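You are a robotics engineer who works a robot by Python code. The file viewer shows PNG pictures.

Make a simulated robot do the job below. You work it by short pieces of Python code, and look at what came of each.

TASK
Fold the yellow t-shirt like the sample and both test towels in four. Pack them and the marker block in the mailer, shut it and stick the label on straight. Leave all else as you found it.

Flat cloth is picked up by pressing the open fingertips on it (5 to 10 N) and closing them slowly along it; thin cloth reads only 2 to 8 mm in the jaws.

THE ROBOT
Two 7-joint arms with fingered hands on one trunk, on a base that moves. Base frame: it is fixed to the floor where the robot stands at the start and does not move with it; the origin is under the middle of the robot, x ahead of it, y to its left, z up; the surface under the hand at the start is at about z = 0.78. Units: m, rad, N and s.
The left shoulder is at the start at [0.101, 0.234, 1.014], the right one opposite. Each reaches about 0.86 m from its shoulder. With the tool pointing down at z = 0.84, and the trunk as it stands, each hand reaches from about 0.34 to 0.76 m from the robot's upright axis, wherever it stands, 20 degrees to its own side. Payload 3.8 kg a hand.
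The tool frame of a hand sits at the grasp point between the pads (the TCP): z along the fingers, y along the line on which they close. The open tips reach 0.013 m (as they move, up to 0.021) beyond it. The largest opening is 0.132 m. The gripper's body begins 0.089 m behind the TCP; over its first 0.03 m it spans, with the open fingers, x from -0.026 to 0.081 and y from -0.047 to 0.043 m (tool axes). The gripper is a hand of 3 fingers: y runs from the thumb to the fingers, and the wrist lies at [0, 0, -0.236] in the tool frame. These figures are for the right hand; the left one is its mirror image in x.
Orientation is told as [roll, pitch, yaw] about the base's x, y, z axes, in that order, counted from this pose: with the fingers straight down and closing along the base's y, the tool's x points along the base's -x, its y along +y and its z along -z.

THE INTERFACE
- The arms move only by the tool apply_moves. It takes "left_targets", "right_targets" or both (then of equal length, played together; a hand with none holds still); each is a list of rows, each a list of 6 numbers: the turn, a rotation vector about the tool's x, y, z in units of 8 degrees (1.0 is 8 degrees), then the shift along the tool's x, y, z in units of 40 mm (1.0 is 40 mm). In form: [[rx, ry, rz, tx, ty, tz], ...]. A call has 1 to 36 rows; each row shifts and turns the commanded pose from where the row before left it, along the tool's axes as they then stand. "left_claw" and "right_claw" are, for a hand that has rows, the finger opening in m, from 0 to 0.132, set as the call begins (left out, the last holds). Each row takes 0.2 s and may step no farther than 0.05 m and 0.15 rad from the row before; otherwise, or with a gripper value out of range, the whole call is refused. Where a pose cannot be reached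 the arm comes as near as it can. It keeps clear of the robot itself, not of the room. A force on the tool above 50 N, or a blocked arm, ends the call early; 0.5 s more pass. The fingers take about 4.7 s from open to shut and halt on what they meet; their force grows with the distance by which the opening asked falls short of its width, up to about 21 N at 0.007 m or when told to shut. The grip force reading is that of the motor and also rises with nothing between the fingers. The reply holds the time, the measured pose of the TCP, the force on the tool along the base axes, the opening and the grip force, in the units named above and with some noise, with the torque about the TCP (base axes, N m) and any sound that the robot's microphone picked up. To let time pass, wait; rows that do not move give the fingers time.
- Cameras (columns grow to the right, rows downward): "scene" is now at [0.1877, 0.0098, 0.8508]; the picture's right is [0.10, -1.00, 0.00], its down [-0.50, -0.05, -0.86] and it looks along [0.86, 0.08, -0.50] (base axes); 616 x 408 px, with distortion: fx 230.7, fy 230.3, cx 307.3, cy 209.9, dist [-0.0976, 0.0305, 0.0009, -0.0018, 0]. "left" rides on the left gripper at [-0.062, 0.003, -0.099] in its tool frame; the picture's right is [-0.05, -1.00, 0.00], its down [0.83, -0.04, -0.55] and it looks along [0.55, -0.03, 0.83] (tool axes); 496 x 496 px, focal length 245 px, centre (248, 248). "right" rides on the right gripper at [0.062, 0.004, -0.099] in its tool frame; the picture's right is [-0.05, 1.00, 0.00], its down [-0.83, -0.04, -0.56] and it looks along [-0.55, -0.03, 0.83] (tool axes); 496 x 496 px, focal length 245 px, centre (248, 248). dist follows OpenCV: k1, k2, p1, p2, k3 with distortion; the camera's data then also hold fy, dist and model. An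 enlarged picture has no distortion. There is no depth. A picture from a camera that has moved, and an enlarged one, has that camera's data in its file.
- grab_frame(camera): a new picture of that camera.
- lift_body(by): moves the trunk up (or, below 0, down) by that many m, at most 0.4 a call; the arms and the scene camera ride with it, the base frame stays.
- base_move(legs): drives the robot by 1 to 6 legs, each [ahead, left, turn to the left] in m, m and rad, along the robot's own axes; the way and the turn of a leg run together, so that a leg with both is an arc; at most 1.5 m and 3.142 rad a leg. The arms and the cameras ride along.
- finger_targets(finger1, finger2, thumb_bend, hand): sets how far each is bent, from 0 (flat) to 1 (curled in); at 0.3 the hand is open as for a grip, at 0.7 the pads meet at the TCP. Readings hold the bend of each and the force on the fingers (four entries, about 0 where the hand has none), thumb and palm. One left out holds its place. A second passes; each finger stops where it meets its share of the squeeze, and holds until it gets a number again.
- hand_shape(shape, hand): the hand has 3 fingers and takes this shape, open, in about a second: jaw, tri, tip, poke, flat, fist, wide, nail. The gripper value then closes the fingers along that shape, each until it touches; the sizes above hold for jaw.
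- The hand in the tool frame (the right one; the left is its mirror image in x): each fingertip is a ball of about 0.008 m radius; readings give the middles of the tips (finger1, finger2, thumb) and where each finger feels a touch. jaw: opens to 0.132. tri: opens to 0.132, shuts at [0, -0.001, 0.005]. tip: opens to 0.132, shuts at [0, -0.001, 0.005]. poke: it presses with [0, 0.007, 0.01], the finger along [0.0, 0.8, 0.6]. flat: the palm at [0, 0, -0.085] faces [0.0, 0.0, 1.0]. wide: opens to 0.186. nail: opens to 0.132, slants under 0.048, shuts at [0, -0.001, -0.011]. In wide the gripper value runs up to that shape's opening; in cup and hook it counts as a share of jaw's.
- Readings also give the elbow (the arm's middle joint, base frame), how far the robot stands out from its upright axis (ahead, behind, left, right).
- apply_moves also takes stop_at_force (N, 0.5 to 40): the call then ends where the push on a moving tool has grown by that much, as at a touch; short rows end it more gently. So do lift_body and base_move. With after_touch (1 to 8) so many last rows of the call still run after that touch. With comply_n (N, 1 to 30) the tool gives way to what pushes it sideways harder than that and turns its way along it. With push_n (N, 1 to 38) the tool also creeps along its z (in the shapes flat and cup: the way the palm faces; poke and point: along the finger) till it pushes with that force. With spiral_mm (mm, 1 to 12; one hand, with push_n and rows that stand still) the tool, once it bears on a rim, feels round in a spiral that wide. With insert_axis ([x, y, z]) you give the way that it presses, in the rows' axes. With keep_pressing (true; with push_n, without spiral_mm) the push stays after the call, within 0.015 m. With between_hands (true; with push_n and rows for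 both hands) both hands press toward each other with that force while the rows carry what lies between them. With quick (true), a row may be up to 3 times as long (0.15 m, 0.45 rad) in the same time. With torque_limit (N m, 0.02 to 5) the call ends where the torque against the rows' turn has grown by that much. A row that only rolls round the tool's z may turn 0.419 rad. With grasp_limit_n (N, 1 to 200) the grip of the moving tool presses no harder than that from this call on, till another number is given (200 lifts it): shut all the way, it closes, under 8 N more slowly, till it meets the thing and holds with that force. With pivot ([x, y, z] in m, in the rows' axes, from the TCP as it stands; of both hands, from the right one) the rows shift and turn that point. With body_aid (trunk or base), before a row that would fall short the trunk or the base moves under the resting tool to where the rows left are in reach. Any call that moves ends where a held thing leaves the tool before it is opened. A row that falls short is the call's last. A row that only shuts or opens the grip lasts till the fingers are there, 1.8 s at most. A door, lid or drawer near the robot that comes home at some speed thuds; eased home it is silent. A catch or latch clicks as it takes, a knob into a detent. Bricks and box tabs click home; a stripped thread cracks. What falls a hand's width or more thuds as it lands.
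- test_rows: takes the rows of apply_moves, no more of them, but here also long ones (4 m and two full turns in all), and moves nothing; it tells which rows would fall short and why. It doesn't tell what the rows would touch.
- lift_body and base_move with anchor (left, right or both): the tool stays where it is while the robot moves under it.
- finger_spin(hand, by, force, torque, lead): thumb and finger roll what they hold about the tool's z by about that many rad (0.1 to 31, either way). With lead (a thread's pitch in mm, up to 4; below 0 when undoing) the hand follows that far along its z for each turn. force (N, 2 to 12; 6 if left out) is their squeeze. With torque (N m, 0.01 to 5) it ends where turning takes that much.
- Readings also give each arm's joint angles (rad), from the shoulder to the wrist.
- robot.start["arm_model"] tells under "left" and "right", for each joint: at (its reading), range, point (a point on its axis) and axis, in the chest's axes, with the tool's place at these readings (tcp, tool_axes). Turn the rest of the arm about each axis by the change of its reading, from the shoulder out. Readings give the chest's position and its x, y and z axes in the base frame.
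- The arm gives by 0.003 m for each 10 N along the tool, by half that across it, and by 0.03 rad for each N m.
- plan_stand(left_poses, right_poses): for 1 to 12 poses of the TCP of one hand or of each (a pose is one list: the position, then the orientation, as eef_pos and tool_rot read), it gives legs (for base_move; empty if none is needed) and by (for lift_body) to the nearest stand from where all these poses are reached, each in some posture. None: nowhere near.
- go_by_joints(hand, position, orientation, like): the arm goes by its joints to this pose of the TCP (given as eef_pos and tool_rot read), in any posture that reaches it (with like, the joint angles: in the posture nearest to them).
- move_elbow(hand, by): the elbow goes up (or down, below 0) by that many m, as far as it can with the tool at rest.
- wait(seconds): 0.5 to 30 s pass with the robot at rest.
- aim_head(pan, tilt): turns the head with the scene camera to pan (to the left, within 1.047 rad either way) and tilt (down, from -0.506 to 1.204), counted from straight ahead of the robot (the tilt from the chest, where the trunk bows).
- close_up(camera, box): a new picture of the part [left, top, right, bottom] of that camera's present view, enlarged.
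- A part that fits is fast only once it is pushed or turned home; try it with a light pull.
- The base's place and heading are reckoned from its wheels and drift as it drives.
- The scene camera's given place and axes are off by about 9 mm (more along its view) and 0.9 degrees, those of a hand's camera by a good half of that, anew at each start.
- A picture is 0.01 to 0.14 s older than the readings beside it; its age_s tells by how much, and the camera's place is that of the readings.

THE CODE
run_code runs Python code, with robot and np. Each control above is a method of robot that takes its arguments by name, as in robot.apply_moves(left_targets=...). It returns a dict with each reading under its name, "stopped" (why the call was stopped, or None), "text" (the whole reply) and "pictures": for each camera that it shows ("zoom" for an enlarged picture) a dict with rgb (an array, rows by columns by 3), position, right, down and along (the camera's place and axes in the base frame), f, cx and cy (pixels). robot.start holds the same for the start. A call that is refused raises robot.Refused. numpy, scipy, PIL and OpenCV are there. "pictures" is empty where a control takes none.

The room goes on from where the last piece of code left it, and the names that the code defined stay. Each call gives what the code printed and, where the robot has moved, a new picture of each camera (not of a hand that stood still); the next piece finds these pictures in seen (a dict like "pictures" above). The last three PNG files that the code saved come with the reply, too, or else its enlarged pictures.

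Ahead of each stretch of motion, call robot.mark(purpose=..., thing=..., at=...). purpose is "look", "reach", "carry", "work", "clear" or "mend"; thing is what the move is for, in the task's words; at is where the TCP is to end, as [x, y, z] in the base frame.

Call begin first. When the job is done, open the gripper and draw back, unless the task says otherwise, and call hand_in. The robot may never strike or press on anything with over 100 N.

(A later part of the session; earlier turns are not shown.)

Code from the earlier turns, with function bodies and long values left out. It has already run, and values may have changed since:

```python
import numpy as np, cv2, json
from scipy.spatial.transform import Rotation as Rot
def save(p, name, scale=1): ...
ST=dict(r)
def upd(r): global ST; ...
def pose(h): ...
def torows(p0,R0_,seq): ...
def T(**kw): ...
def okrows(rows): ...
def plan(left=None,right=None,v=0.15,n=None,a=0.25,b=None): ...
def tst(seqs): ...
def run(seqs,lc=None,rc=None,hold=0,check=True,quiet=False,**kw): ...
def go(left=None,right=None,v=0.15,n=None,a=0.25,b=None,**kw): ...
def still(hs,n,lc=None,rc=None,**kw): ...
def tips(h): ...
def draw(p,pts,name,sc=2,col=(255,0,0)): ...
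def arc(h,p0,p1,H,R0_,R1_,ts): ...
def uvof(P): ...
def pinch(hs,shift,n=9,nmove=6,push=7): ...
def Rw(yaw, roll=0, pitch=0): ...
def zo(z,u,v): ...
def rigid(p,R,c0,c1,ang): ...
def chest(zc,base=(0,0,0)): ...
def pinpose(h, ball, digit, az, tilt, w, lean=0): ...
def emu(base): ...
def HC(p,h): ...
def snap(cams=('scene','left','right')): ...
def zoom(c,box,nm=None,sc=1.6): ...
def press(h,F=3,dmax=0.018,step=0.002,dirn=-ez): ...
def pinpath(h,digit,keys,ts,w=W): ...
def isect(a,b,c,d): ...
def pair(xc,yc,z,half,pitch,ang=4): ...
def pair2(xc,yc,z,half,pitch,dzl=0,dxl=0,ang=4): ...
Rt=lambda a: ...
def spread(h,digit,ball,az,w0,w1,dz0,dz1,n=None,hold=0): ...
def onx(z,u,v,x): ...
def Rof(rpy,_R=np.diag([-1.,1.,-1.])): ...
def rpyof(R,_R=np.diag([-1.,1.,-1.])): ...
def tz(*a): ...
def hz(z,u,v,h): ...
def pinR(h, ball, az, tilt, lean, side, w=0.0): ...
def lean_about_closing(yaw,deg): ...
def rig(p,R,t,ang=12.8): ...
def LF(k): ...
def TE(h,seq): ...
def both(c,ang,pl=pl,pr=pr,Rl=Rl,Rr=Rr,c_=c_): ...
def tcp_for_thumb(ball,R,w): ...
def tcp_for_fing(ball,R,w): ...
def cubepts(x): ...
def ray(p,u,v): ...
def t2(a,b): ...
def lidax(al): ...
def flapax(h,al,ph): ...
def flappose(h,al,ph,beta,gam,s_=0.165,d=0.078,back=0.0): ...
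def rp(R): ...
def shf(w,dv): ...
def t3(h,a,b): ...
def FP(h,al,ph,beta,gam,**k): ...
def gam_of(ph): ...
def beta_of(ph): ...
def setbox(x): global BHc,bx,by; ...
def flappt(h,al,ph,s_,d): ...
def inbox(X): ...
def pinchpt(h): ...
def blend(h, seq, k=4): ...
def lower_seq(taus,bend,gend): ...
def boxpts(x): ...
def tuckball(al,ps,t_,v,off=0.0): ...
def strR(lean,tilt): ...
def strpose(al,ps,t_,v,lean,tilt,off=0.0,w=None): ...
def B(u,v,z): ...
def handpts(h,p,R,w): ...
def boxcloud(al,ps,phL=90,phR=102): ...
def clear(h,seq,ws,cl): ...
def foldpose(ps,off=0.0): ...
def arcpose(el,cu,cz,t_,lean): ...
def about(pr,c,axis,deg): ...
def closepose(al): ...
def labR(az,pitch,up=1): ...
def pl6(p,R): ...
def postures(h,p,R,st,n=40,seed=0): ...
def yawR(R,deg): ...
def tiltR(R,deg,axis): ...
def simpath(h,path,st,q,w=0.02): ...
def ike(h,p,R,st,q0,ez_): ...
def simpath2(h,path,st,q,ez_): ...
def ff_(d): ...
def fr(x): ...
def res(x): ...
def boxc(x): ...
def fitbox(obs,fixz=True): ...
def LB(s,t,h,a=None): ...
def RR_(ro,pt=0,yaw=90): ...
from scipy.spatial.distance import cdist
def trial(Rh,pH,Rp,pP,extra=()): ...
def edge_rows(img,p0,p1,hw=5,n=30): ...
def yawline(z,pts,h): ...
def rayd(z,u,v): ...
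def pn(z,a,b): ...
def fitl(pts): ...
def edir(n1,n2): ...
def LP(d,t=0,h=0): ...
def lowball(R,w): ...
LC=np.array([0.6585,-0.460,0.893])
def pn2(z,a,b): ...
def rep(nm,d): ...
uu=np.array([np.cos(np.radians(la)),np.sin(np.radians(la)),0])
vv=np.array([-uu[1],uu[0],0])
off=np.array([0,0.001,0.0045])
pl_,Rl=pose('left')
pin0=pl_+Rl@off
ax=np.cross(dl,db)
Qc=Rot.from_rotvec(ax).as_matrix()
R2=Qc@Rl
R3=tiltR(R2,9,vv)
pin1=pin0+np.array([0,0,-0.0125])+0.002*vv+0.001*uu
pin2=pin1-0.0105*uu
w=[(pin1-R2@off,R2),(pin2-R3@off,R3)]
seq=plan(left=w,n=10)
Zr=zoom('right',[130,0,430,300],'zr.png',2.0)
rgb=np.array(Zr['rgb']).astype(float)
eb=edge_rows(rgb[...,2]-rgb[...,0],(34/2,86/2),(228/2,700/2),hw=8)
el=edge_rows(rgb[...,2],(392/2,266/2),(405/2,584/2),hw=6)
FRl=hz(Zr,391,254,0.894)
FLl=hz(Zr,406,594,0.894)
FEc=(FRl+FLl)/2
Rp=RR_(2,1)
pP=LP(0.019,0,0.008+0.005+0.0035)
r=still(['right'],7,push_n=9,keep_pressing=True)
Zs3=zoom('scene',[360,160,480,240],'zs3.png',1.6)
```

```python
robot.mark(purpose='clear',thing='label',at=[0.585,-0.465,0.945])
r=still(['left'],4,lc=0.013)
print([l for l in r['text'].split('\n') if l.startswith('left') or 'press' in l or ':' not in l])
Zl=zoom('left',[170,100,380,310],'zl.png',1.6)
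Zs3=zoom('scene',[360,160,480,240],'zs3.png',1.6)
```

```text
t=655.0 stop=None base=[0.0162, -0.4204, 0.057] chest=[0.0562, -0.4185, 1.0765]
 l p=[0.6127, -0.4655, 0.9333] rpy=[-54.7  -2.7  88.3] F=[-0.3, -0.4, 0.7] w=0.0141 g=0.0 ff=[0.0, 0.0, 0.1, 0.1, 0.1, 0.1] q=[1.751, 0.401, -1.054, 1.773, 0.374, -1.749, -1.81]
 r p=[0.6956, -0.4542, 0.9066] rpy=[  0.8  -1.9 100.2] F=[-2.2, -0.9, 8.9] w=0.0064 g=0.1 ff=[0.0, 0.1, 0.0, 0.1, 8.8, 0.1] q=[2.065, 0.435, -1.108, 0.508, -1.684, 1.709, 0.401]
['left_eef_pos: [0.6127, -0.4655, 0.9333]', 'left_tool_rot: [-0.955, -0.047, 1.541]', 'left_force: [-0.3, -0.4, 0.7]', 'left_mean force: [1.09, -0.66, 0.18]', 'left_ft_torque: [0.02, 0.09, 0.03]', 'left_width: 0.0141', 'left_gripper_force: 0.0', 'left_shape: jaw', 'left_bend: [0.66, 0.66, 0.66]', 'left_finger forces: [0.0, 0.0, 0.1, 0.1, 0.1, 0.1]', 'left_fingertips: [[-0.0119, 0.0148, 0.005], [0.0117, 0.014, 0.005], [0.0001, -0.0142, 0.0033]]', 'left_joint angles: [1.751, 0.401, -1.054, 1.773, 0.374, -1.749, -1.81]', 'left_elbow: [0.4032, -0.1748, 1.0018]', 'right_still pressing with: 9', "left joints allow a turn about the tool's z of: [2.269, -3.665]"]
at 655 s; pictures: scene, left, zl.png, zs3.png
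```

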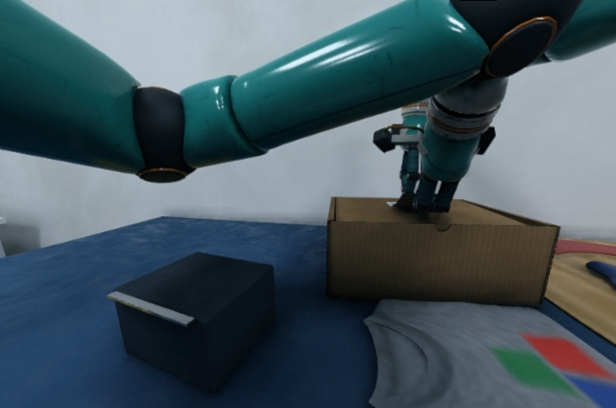

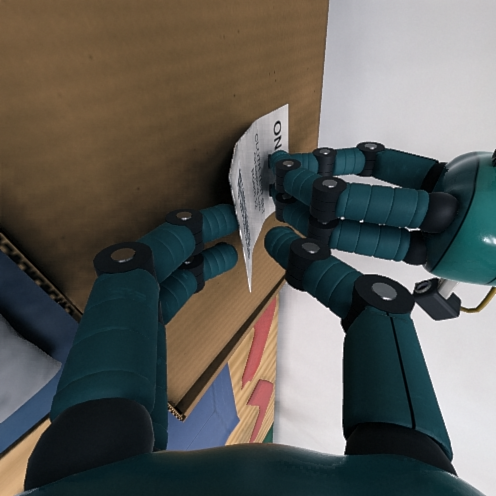

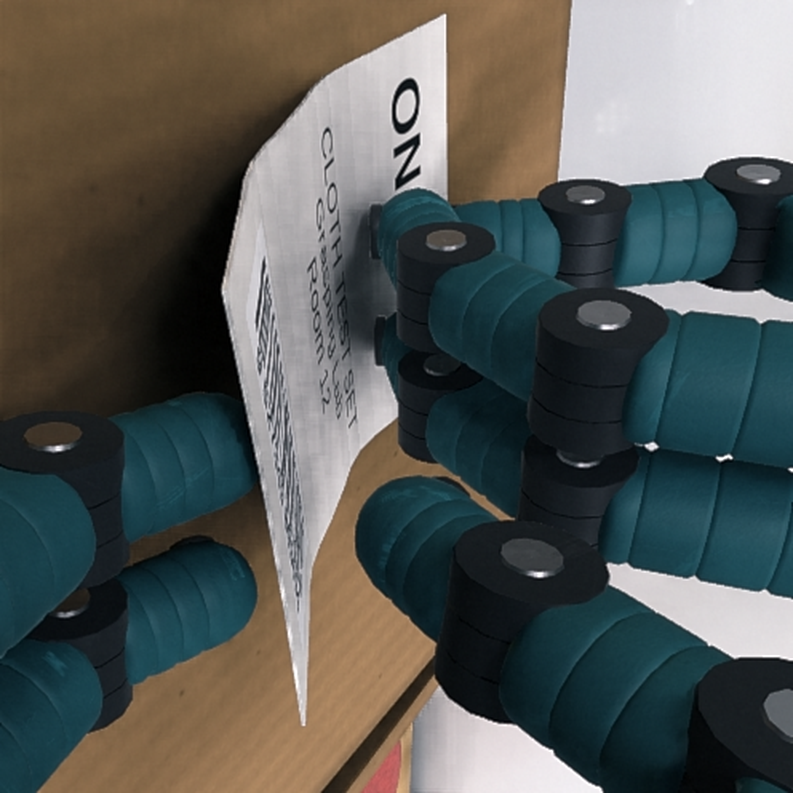

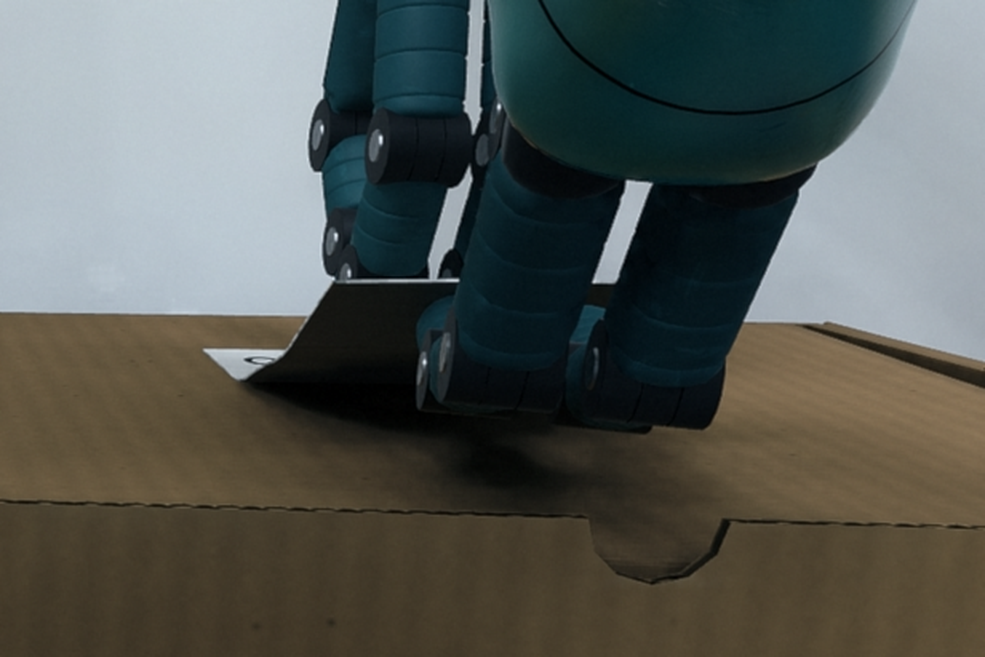

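```python
pl_,Rl=pose('left')
seq=plan(left=[(pl_-0.032*uu+np.array([0,0,0.004]),Rl)],n=8)
r=run(seq,stop_at_force=2)
print([l for l in r['text'].split('\n') if 'touch' in l or 'press' in l or ':' not in l],ST['left_elbow'])
Zl=zoom('left',[130,60,380,310],'zl.png',1.6)
Zs3=zoom('scene',[360,160,480,240],'zs3.png',1.6)
P=snap(('right',)); save(P['right'],'r.png',1.6)
```

```text
t=657.7 stop=None base=[0.0162, -0.4204, 0.057] chest=[0.0562, -0.4185, 1.0765]
 l p=[0.5822, -0.4714, 0.9368] rpy=[-54.7  -2.7  88.3] F=[0.0, -0.3, 0.7] w=0.014 g=0.2 ff=[0.1, 0.0, 0.0, 0.1, 0.0, 0.1] q=[1.752, 0.379, -1.061, 1.855, 0.372, -1.843, -1.768]
 r p=[0.6954, -0.4542, 0.9068] rpy=[  0.9  -1.9 100.2] F=[-2.8, -0.7, 9.6] w=0.006 g=0.2 ff=[0.0, 0.0, 0.1, 0.0, 9.4, 0.1] q=[2.065, 0.436, -1.108, 0.508, -1.684, 1.71, 0.401]
['right_still pressing with: 9', 'right_touch: [-, -, [0.005, -0.0132, 0.0135]]'] [0.4031, -0.183, 0.9999]
at 658 s; pictures: scene, left, zl.png, zs3.png, r.png
```

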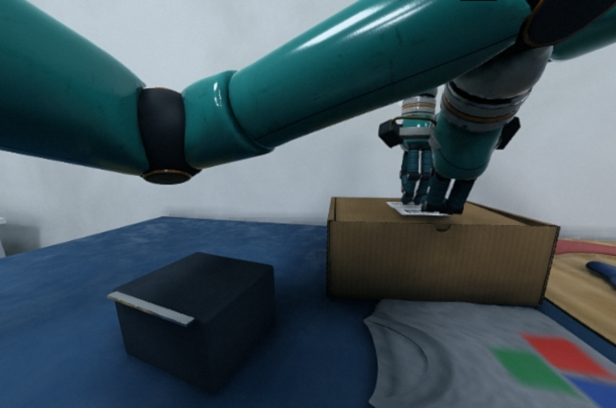

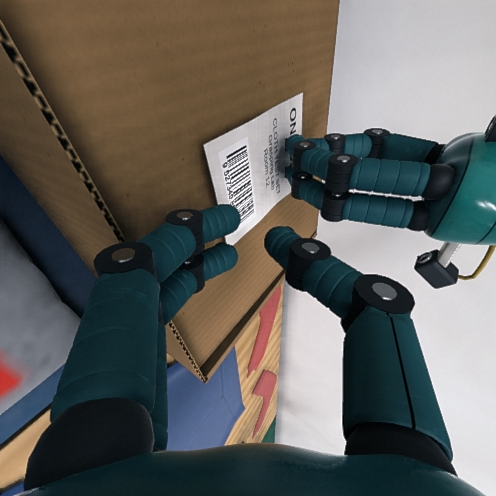

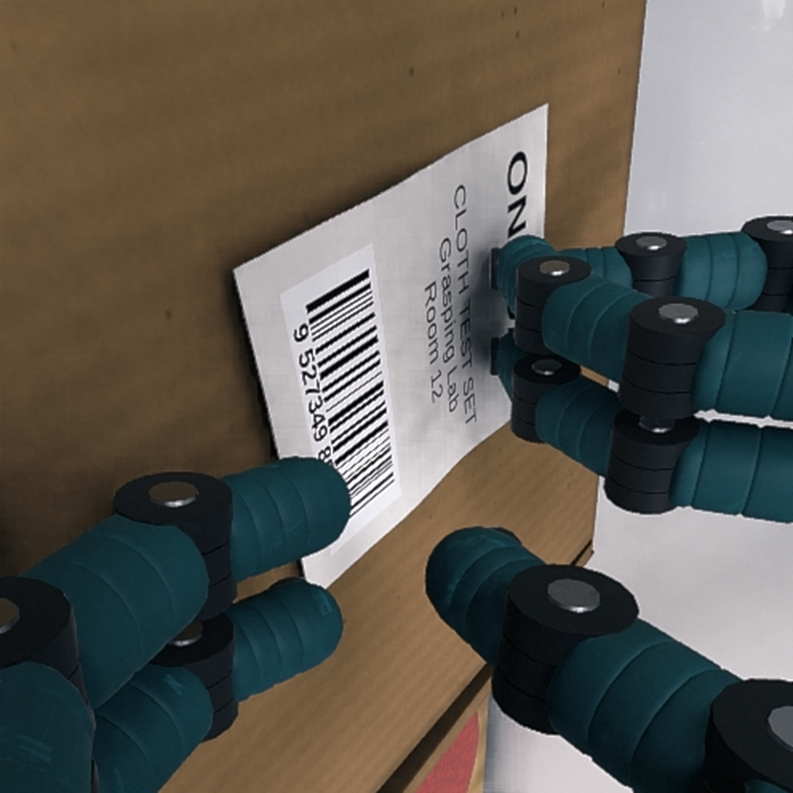

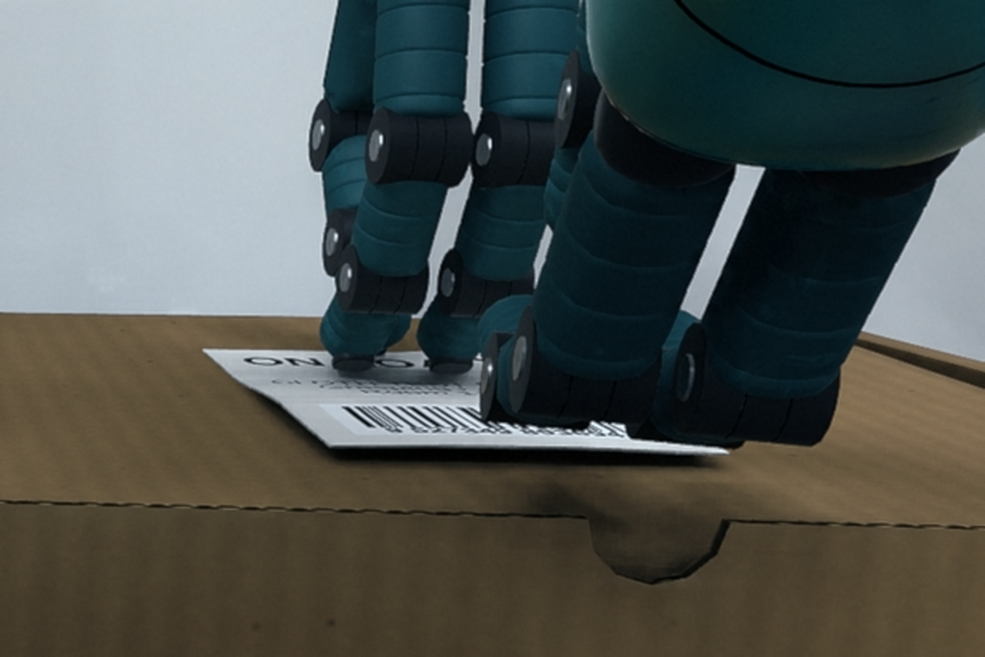

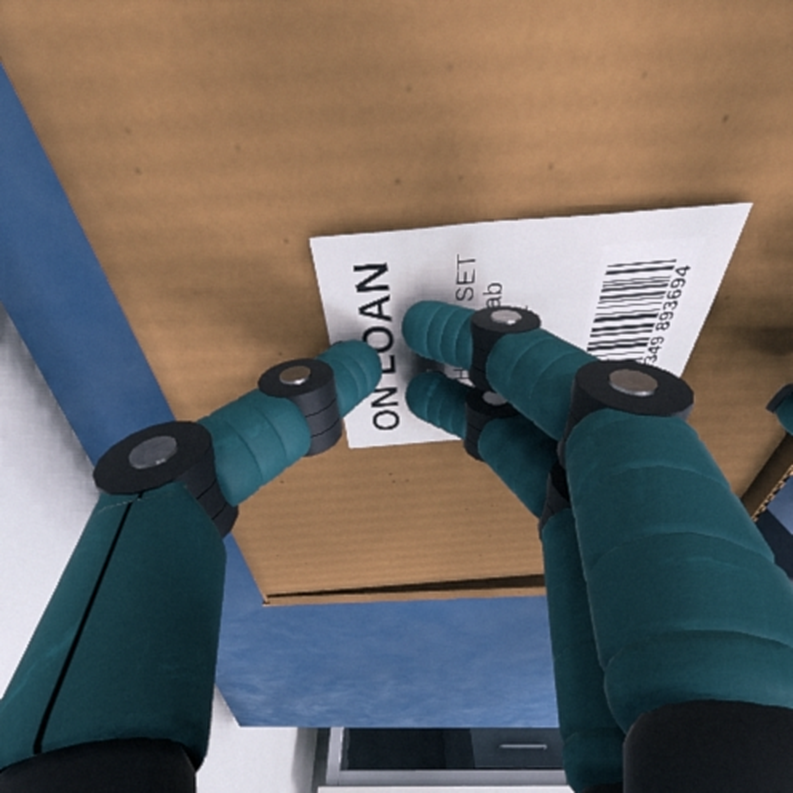

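```python
pl_,Rl=pose('left'); prp,Rrp=pose('right')
wl=[(pl_+np.array([-0.008,0.02,0.03]),yawR(Rl,-4)),(np.array([0.555,-0.335,0.995]),labR(-16,36,-1))]
Rp=RR_(0,1)
p2=LP(0.058+0.0115,0,0.0165+0.007)
wr=[(prp+np.array([-0.002,0,0.014]),Rrp),(p2+np.array([0.012,0.002,0.006]),Rp),(p2+np.array([0,0,0.003]),Rp)]
seq=plan(left=wl,right=wr,n=9); print(tst(seq))
simpath2('left',[(pl_,Rl)]+wl,ST,np.array(ST['left_joint angles']),1.0)
print([cdist(handpts('left',a,A,0.014),handpts('right',b,Bb,0.006)).min().round(3) for (a,A),(b,Bb) in zip(seq['left'],seq['right'])])
robot.mark(purpose='work',thing='label',at=(p2-[0,0,0.008]).round(3).tolist())
r=run(seq)
print(ST['left_elbow'],p2)
Zs=zoom('scene',[310,160,580,340],'zs.png',2.0)
```

```text
['every row is in reach']
   [ 0.574 -0.451  0.967] [ 1.72  0.44 -0.95  1.97  0.41 -1.86 -1.88] elbow [ 0.4  -0.16  1.  ] wrist [ 0.38 -0.44  1.1 ] 0.0
   [ 0.555 -0.335  0.995] [ 1.53  0.86 -0.66  2.3   0.7  -1.67 -2.07] elbow [ 0.36 -0.02  1.  ] wrist [ 0.37 -0.28  1.13] 0.0
[np.float64(0.069), np.float64(0.07), np.float64(0.072), np.float64(0.074), np.float64(0.076), np.float64(0.082), np.float64(0.096), np.float64(0.114), np.float64(0.121)]
t=660.4 stop=None base=[0.0162, -0.4204, 0.057] chest=[0.0574, -0.4184, 1.0762]
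 l p=[0.5553, -0.3349, 0.9951] rpy=[-53.7   0.   74. ] F=[-0.2, -0.2, 0.6] w=0.014 g=0.1 ff=[0.0, 0.0, 0.1, 0.0, 0.0, 0.0] q=[1.566, 0.901, -0.709, 2.297, 0.73, -1.641, -2.037]
 r p=[0.648, -0.4635, 0.9146] rpy=[  1.4  -0.4 100.2] F=[0.0, 0.0, 0.1] w=0.0067 g=0.1 ff=[0.1, 0.0, 0.1, 0.1, 0.1, 0.0] q=[1.981, 0.639, -1.08, 1.016, -1.646, 1.778, 0.691]
[0.3559, -0.0099, 1.0141] [ 0.6474 -0.4633  0.9165]
at 660 s; pictures: scene, right, left, zs.png
```

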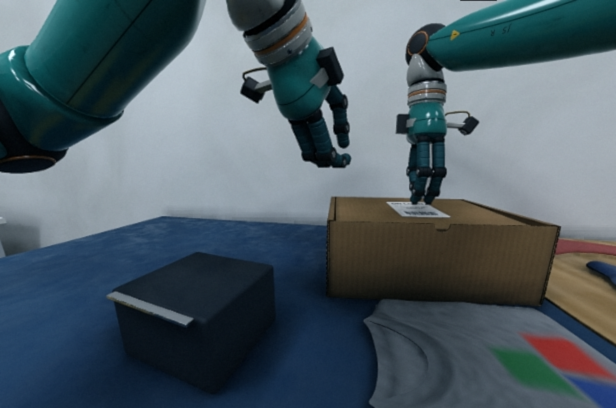

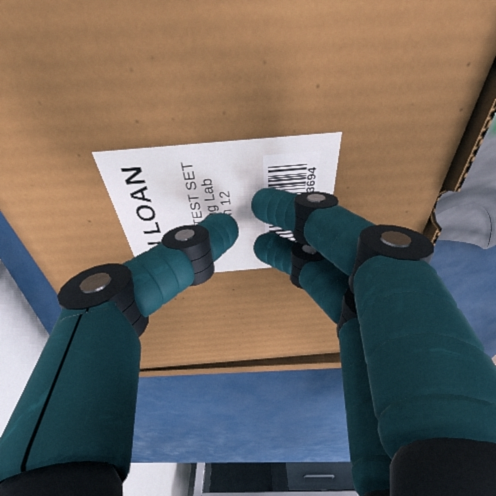

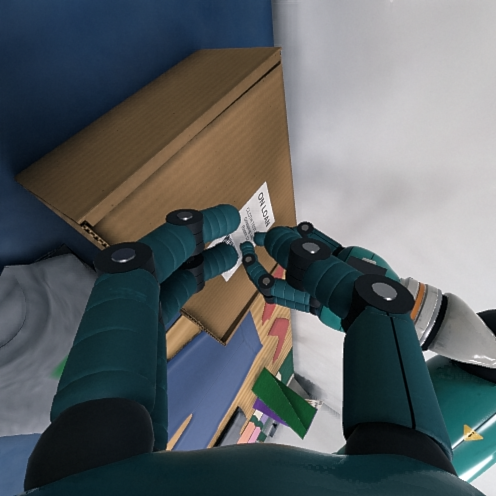

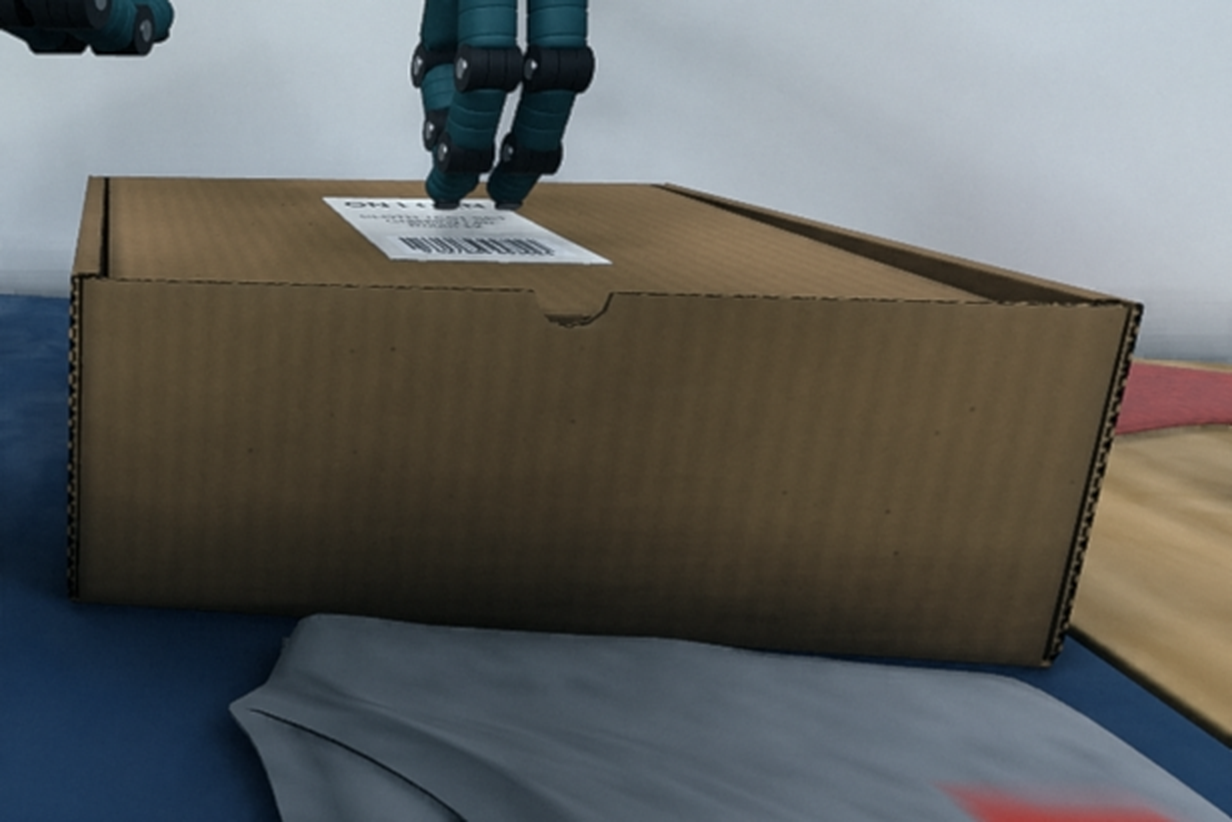

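```python
Zs3=zoom('scene',[405,190,485,243],'zs3.png',1.8)
Zl=zoom('left',[10,30,310,330],'zl.png',2.0)
Zs4=zoom('scene',[380,192,460,226],'zs4.png',2.0)
OS={'FL':(73,274),'FR':(1142,304),'BL':(89,176),'BR':(668,184),'FLb':(69,601),'FRb':(1051,666)}
xn=fitbox([(Zs,OS)]); d=boxc(xn)
def onplane(z,u,v,p0,n):
    a=np.array(z['position']);dd=rayd(z,u/z['sc'],v/z['sc']);return a+dd*((p0-a)@n)/(dd@n)
nf=np.array([np.cos(xn[2]),np.sin(xn[2]),0])
print('tuck top',onplane(Zs,570,316,d['FL']+0.005*nf,nf),'notch bottom',onplane(Zs,570,327,d['FL'],nf),'rim',onplane(Zs,620,293,d['FL'],nf))
```

```text
[ 0.651  -0.4562  0.1753  0.2327  0.2959  0.8949  0.7815] 10.04 [-0.  1. -3. -2.  1.  1.  0. -0. -0. -0.  4.  1.  1. -0.  0.]
tuck top [ 0.5419 -0.4783  0.8848] notch bottom [ 0.5366 -0.4773  0.8828] rim [ 0.5388 -0.4898  0.8937]
at 660 s; pictures: zs3.png, zl.png, zs4.png
```

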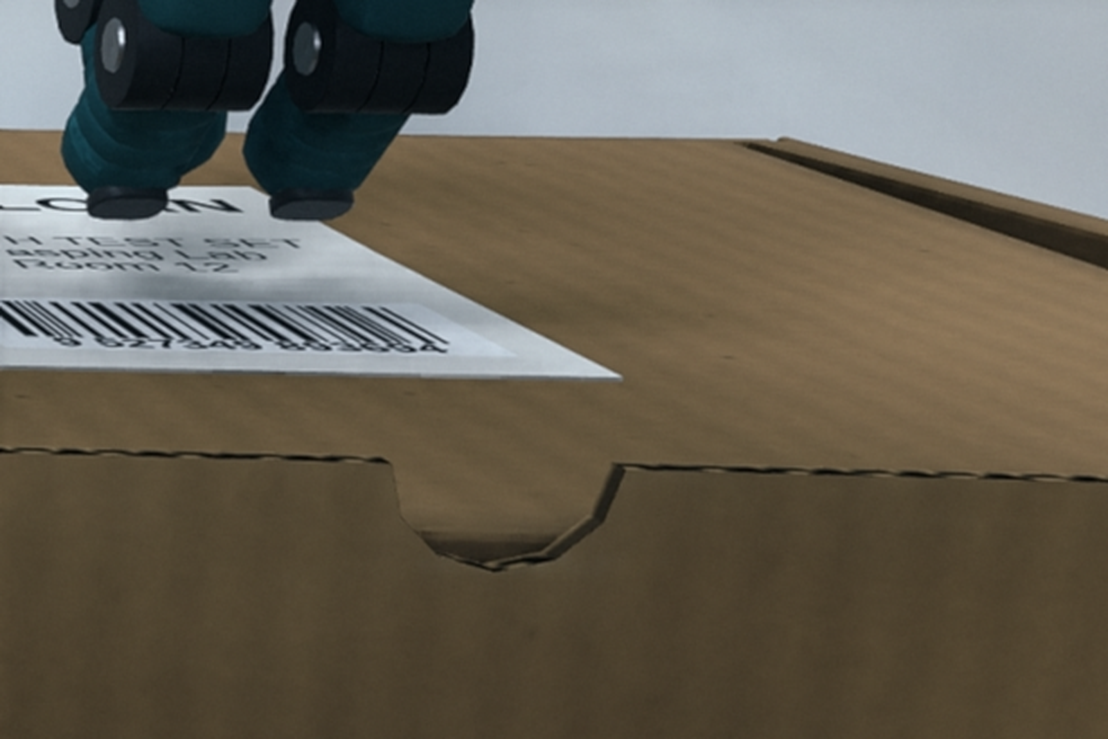

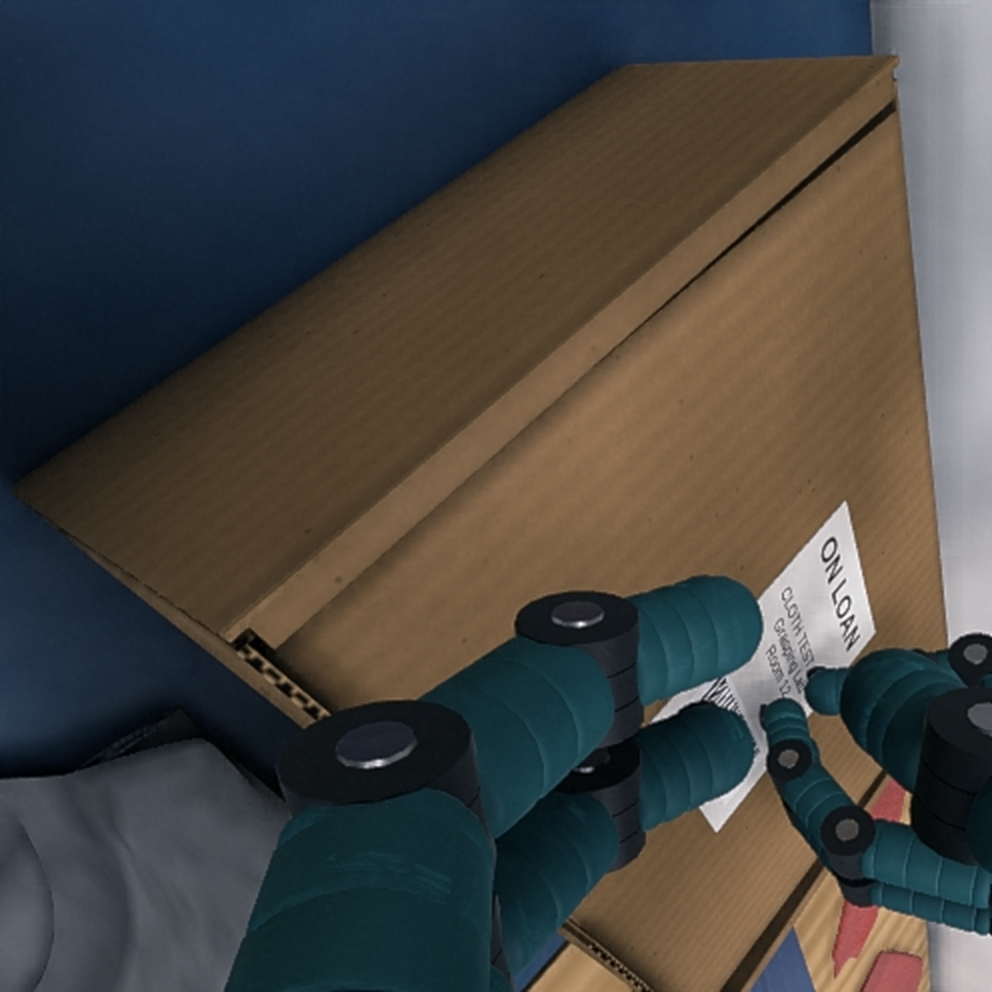

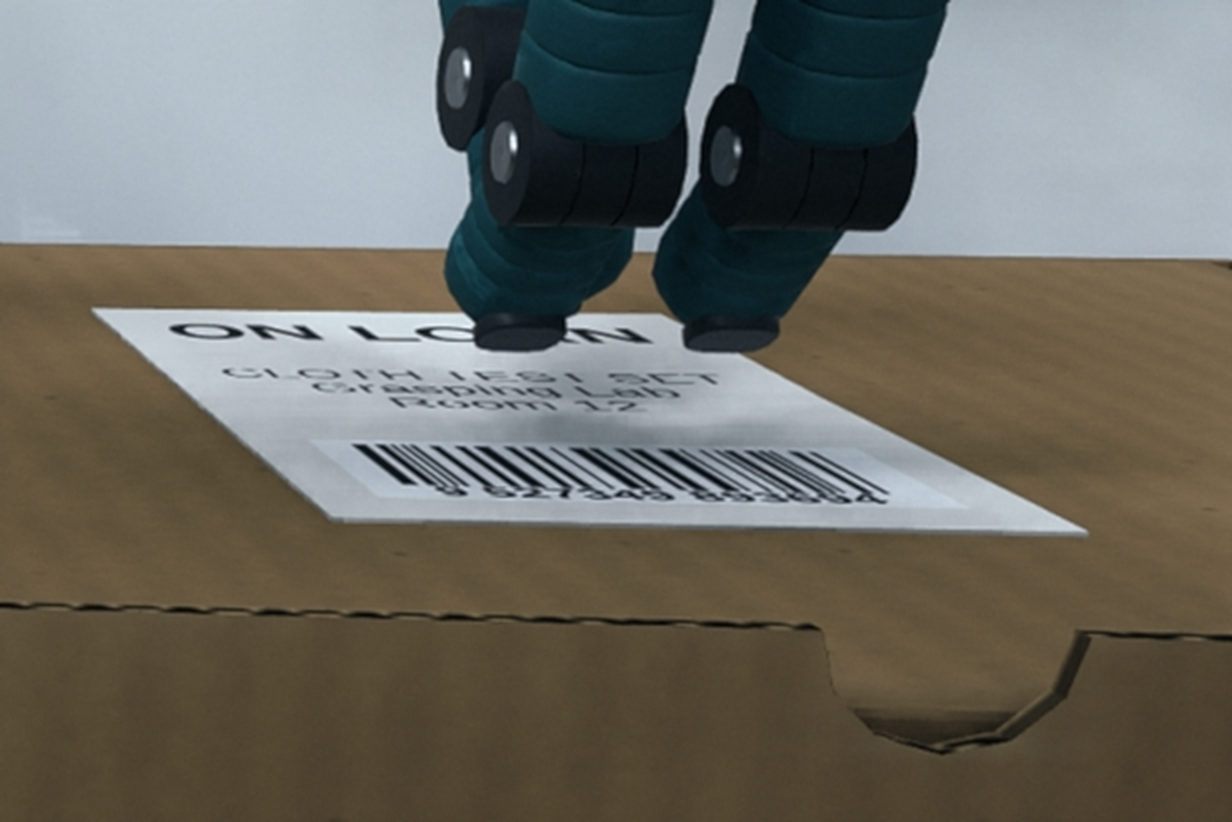

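```python
prp,Rrp=pose('right')
zs=[0.9105,0.9072,0.9048,0.9030]
seq={'right':[(np.array([prp[0],prp[1],z_]),Rrp) for z_ in zs]}
r=run(seq,hold=3)
print([l for l in r['text'].split('\n') if l.startswith('right') and ('force' in l or 'touch' in l)])
Zs4=zoom('scene',[380,192,460,240],'zs4.png',2.0)
```

```text
t=661.9 stop=None base=[0.0162, -0.4204, 0.057] chest=[0.0573, -0.4184, 1.0763]
 l p=[0.5551, -0.335, 0.9951] rpy=[-53.7   0.   74. ] F=[-0.1, -0.2, 0.6] w=0.014 g=0.0 ff=[0.0, 0.0, 0.0, 0.0, 0.0, 0.0] q=[1.566, 0.901, -0.709, 2.297, 0.73, -1.641, -2.037]
 r p=[0.6479, -0.4636, 0.9043] rpy=[  1.2  -0.4 100.2] F=[0.4, -0.2, 3.8] w=0.0069 g=0.0 ff=[0.0, 0.1, 0.1, 0.0, 3.2, 0.1] q=[1.963, 0.639, -1.086, 1.028, -1.653, 1.761, 0.695]
['right_force: [0.4, -0.2, 3.8]', 'right_mean force: [0.62, -0.22, 2.93]', 'right_gripper_force: 0.0', 'right_finger forces: [0.0, 0.1, 0.1, 0.0, 3.2, 0.1]', 'right_touch: [-, -, [0.004, -0.013, 0.0141]]']
at 662 s; pictures: scene, right, zs4.png
```

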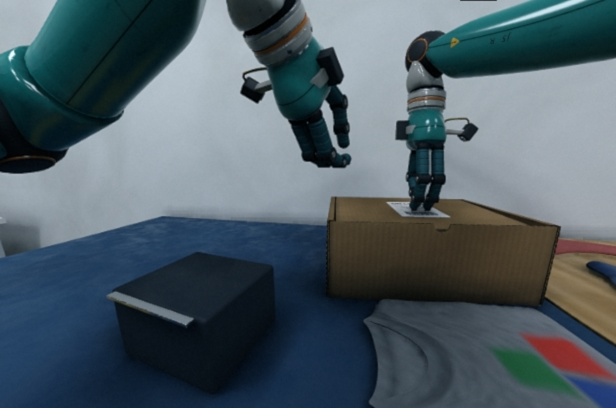

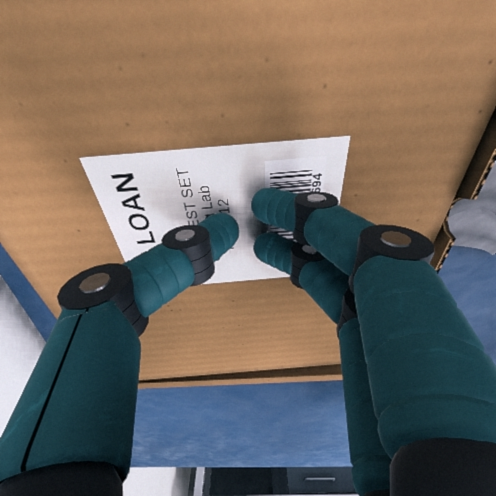

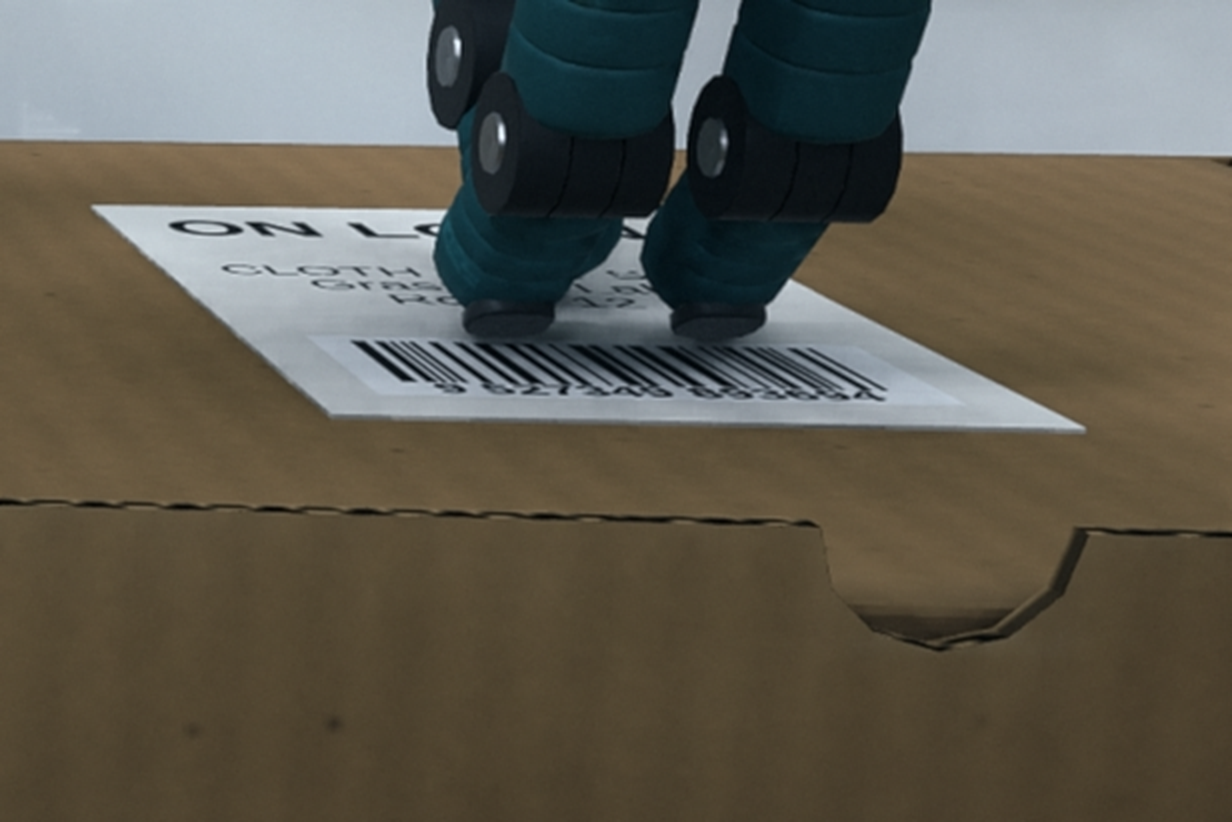

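```python
prp,Rrp=pose('right')
r=run({'right':[(prp+np.array([0,0,-0.0013]),Rrp)]},hold=3,check=False)
print([l for l in r['text'].split('\n') if l.startswith('right') and ('force' in l or 'touch' in l)])
Zs5=zoom('scene',[380,192,460,240],'zs4.png',2.0)
def lidprof(z):
    g=np.array(z['rgb']).astype(float).mean(2); return g[296:322,465:480].mean(1).round(0)
print(lidprof(Zs4));print(lidprof(Zs5))
```

```text
t=663.0 stop=None base=[0.0162, -0.4204, 0.057] chest=[0.057, -0.4185, 1.0763]
 l p=[0.5548, -0.3351, 0.9953] rpy=[-53.7   0.   74. ] F=[-0.1, -0.2, 0.7] w=0.014 g=0.1 ff=[0.0, 0.0, 0.1, 0.0, 0.0, 0.1] q=[1.566, 0.901, -0.709, 2.299, 0.73, -1.641, -2.035]
 r p=[0.6481, -0.4635, 0.9044] rpy=[  1.1  -0.4 100.2] F=[0.5, -0.5, 6.1] w=0.006 g=0.1 ff=[0.0, 0.1, 0.0, 0.0, 5.7, 0.1] q=[1.963, 0.639, -1.086, 1.03, -1.655, 1.759, 0.696]
['right_force: [0.5, -0.5, 6.1]', 'right_mean force: [0.65, -0.58, 5.93]', 'right_gripper_force: 0.1', 'right_finger forces: [0.0, 0.1, 0.0, 0.0, 5.7, 0.1]', 'right_touch: [-, -, [0.0038, -0.0135, 0.0147]]']
[80. 79. 78. 77. 76. 75. 74. 71. 67. 66. 64. 63. 54. 47. 46. 45. 42. 41.
 41. 38. 36. 38. 45. 46. 41. 49.]
[80. 79. 78. 77. 75. 75. 76. 73. 68. 65. 63. 62. 56. 48. 46. 44. 42. 43.
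 41. 38. 35. 36. 44. 47. 42. 46.]
at 663 s; pictures: scene, zs4.png
```

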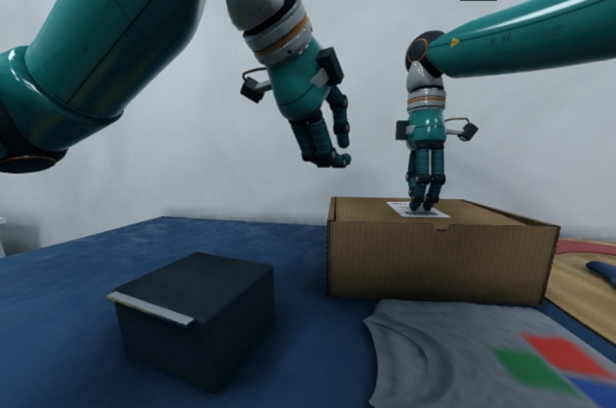

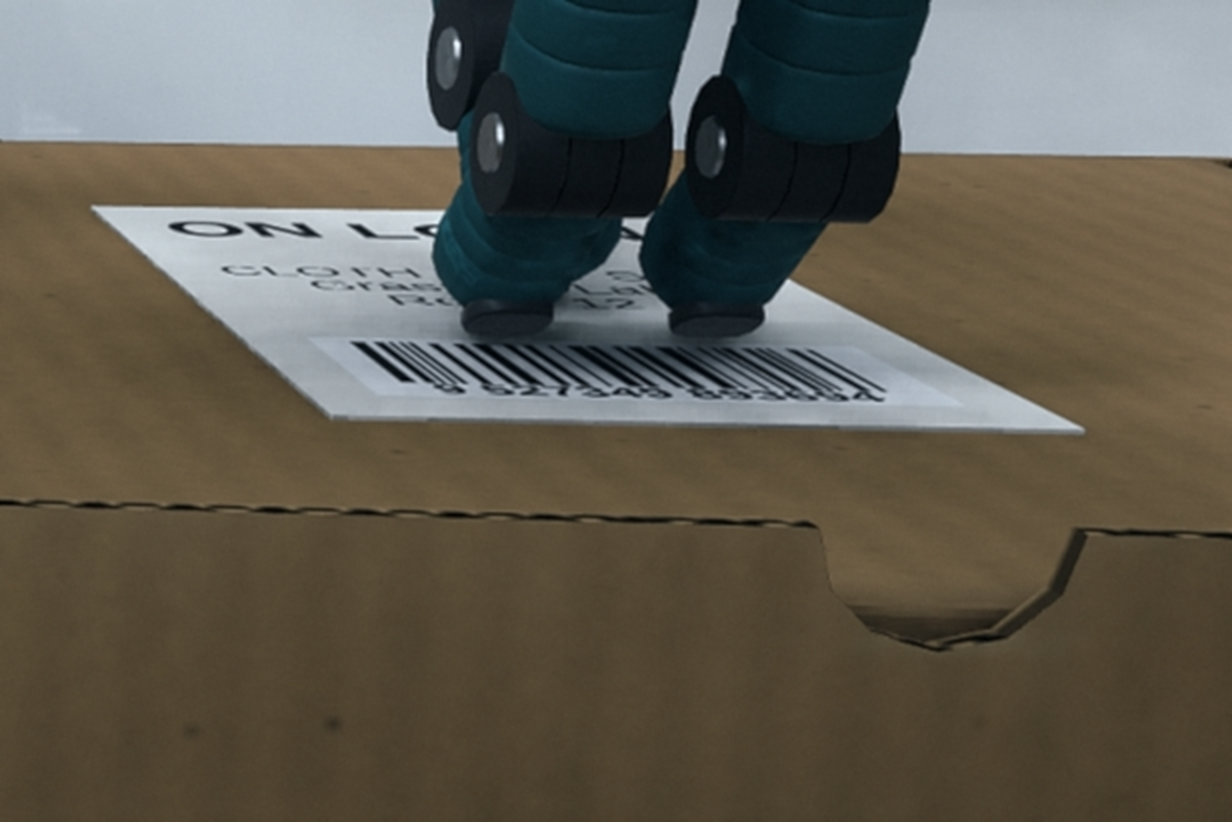

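```python
prp,Rrp=pose('right')
cmd=np.array([prp[0],prp[1],0.9017]); dzc=0.0
def dab(d,t):
    global cmd,dzc
    tgt=LP(d+0.013,t+0.004); tgt[2]=0.9017-(d-0.0565)*0.042+dzc
    top=max(cmd[2],tgt[2])+0.011
    pts=[np.array([*cmd[:2],cmd[2]+0.007]),np.array([*(0.65*cmd[:2]+0.35*tgt[:2]),top]),np.array([*(0.2*cmd[:2]+0.8*tgt[:2]),top]),np.array([*tgt[:2],tgt[2]+0.007]),np.array([*tgt[:2],tgt[2]+0.003]),tgt,tgt,tgt]
    if np.linalg.norm(tgt[:2]-cmd[:2])>0.06:
        pts=[pts[0]]+[np.array([*(cmd[:2]+(tgt[:2]-cmd[:2])*k),top]) for k in (0.15,0.42,0.7,0.92)]+pts[3:]
    rows=torows(cmd,Rrp,[(p_,Rrp) for p_ in pts])
    r=upd(robot.apply_moves(right_targets=rows)); cmd=tgt
    F=ST['right_force'];print((d,t),ST['right_eef_pos'],F,ST['right_finger forces'],r['stopped'])
    dzc+=np.clip((F[2]-6.0)/2.0*0.001,-0.0012,0.0012)*0.7
    return r
robot.mark(purpose='work',thing='label',at=LP(0.11,0.004,0.01).round(3).tolist())
r=dab(0.096,0.0)
if not r['stopped'] and ST['right_force'][2]<11: r=dab(0.102,-0.026)
if not r['stopped'] and ST['right_force'][2]<11: r=dab(0.102,0.026)
Zs5=zoom('scene',[380,192,460,240],'zs4.png',2.0); print(lidprof(Zs5))
```

```text
(0.096, 0.0) [0.6083, -0.4663, 0.9025] [0.7, -0.1, 4.6] [0.1, 0.0, 0.0, 0.0, 4.2, 0.0] None
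(0.102, -0.026) [0.6074, -0.493, 0.9025] [0.7, -0.4, 5.1] [0.1, 0.0, 0.0, 0.0, 4.9, 0.1] None
(0.102, 0.026) [0.5977, -0.4414, 0.9024] [1.0, -0.9, 5.6] [0.0, 0.1, 0.1, 0.1, 5.4, 0.0] None
[76. 75. 74. 72. 71. 73. 73. 72. 68. 66. 64. 62. 57. 49. 46. 45. 42. 42.
 41. 38. 36. 37. 46. 48. 41. 46.]
at 668 s; pictures: scene, right, zs4.png
```

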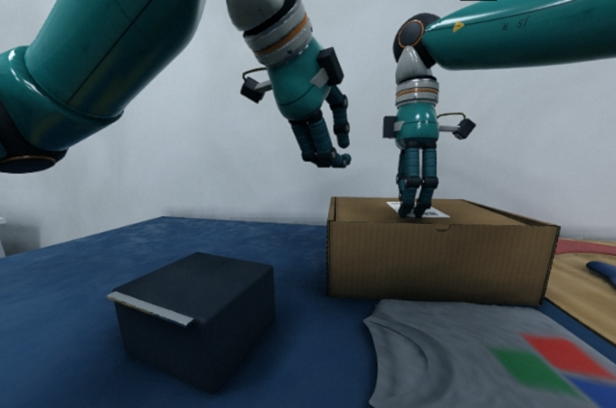

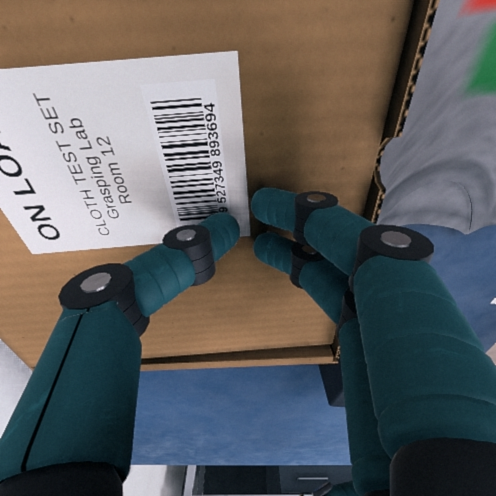

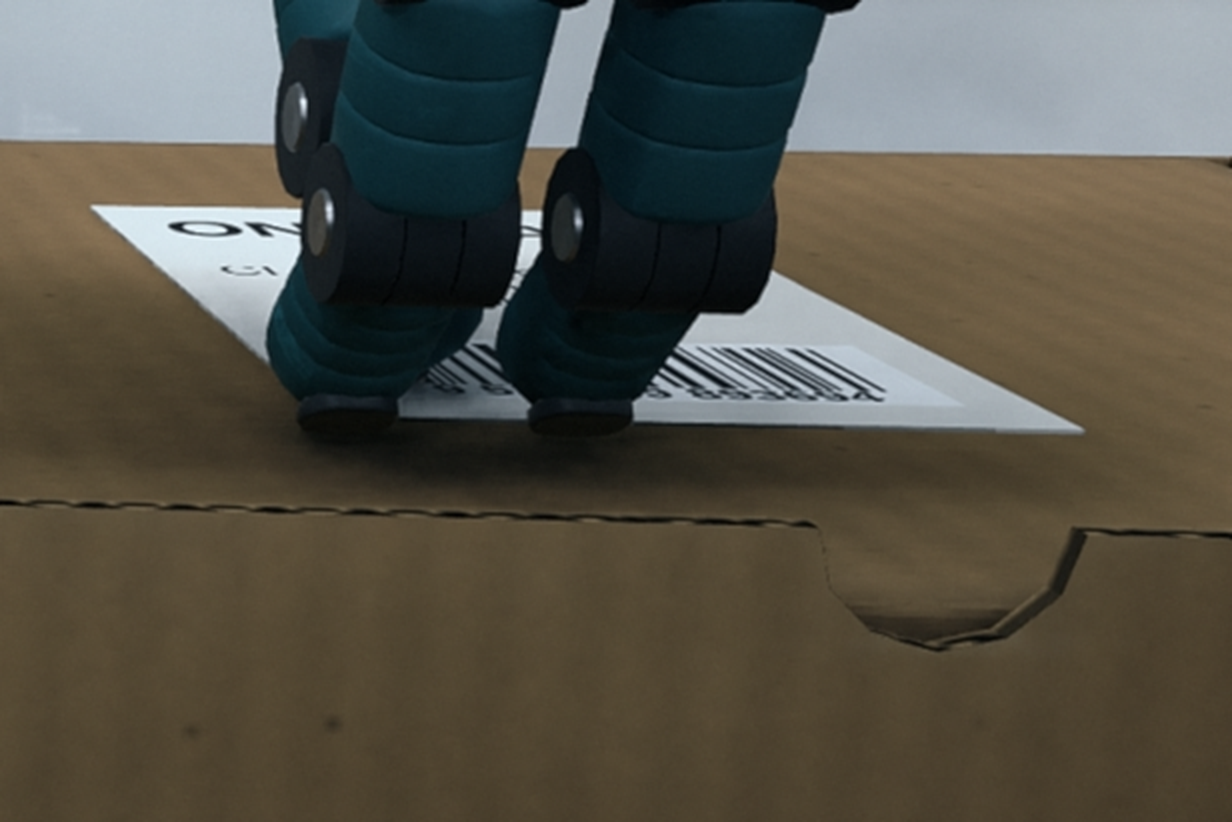

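```python
dzc*=0.5
print(T(right=[(LP(0.029,0.028,0.022),Rrp),(LP(0.029,0.028,0.009),Rrp)]).split('\n')[0][:200])
robot.mark(purpose='work',thing='label',at=LP(0.029,-0.022,0.013).round(3).tolist())
r=dab(0.016,0.024)
if not r['stopped'] and ST['right_force'][2]<11: r=dab(0.016,-0.026)
print(ST['right_elbow'],ST['right_joint angles'])
Zs5=zoom('scene',[380,192,460,240],'zs4.png',2.0); print(lidprof(Zs5))
```

```text
every row is in reach
(0.016, 0.024) [0.6828, -0.4281, 0.9057] [0.3, -0.6, 5.3] [0.0, 0.1, 0.0, 0.0, 4.9, 0.0] None
(0.016, -0.026) [0.6922, -0.4774, 0.906] [1.2, -0.1, 6.3] [0.0, 0.0, 0.0, 0.0, 6.0, 0.0] None
[0.4411, -0.6291, 1.103] [2.033, 0.529, -1.129, 0.665, -1.676, 1.724, 0.457]
[76. 75. 73. 72. 70. 71. 72. 70. 63. 58. 56. 55. 52. 46. 42. 41. 39. 39.
 38. 34. 32. 32. 39. 44. 41. 41.]
at 672 s; pictures: scene, right, zs4.png
```

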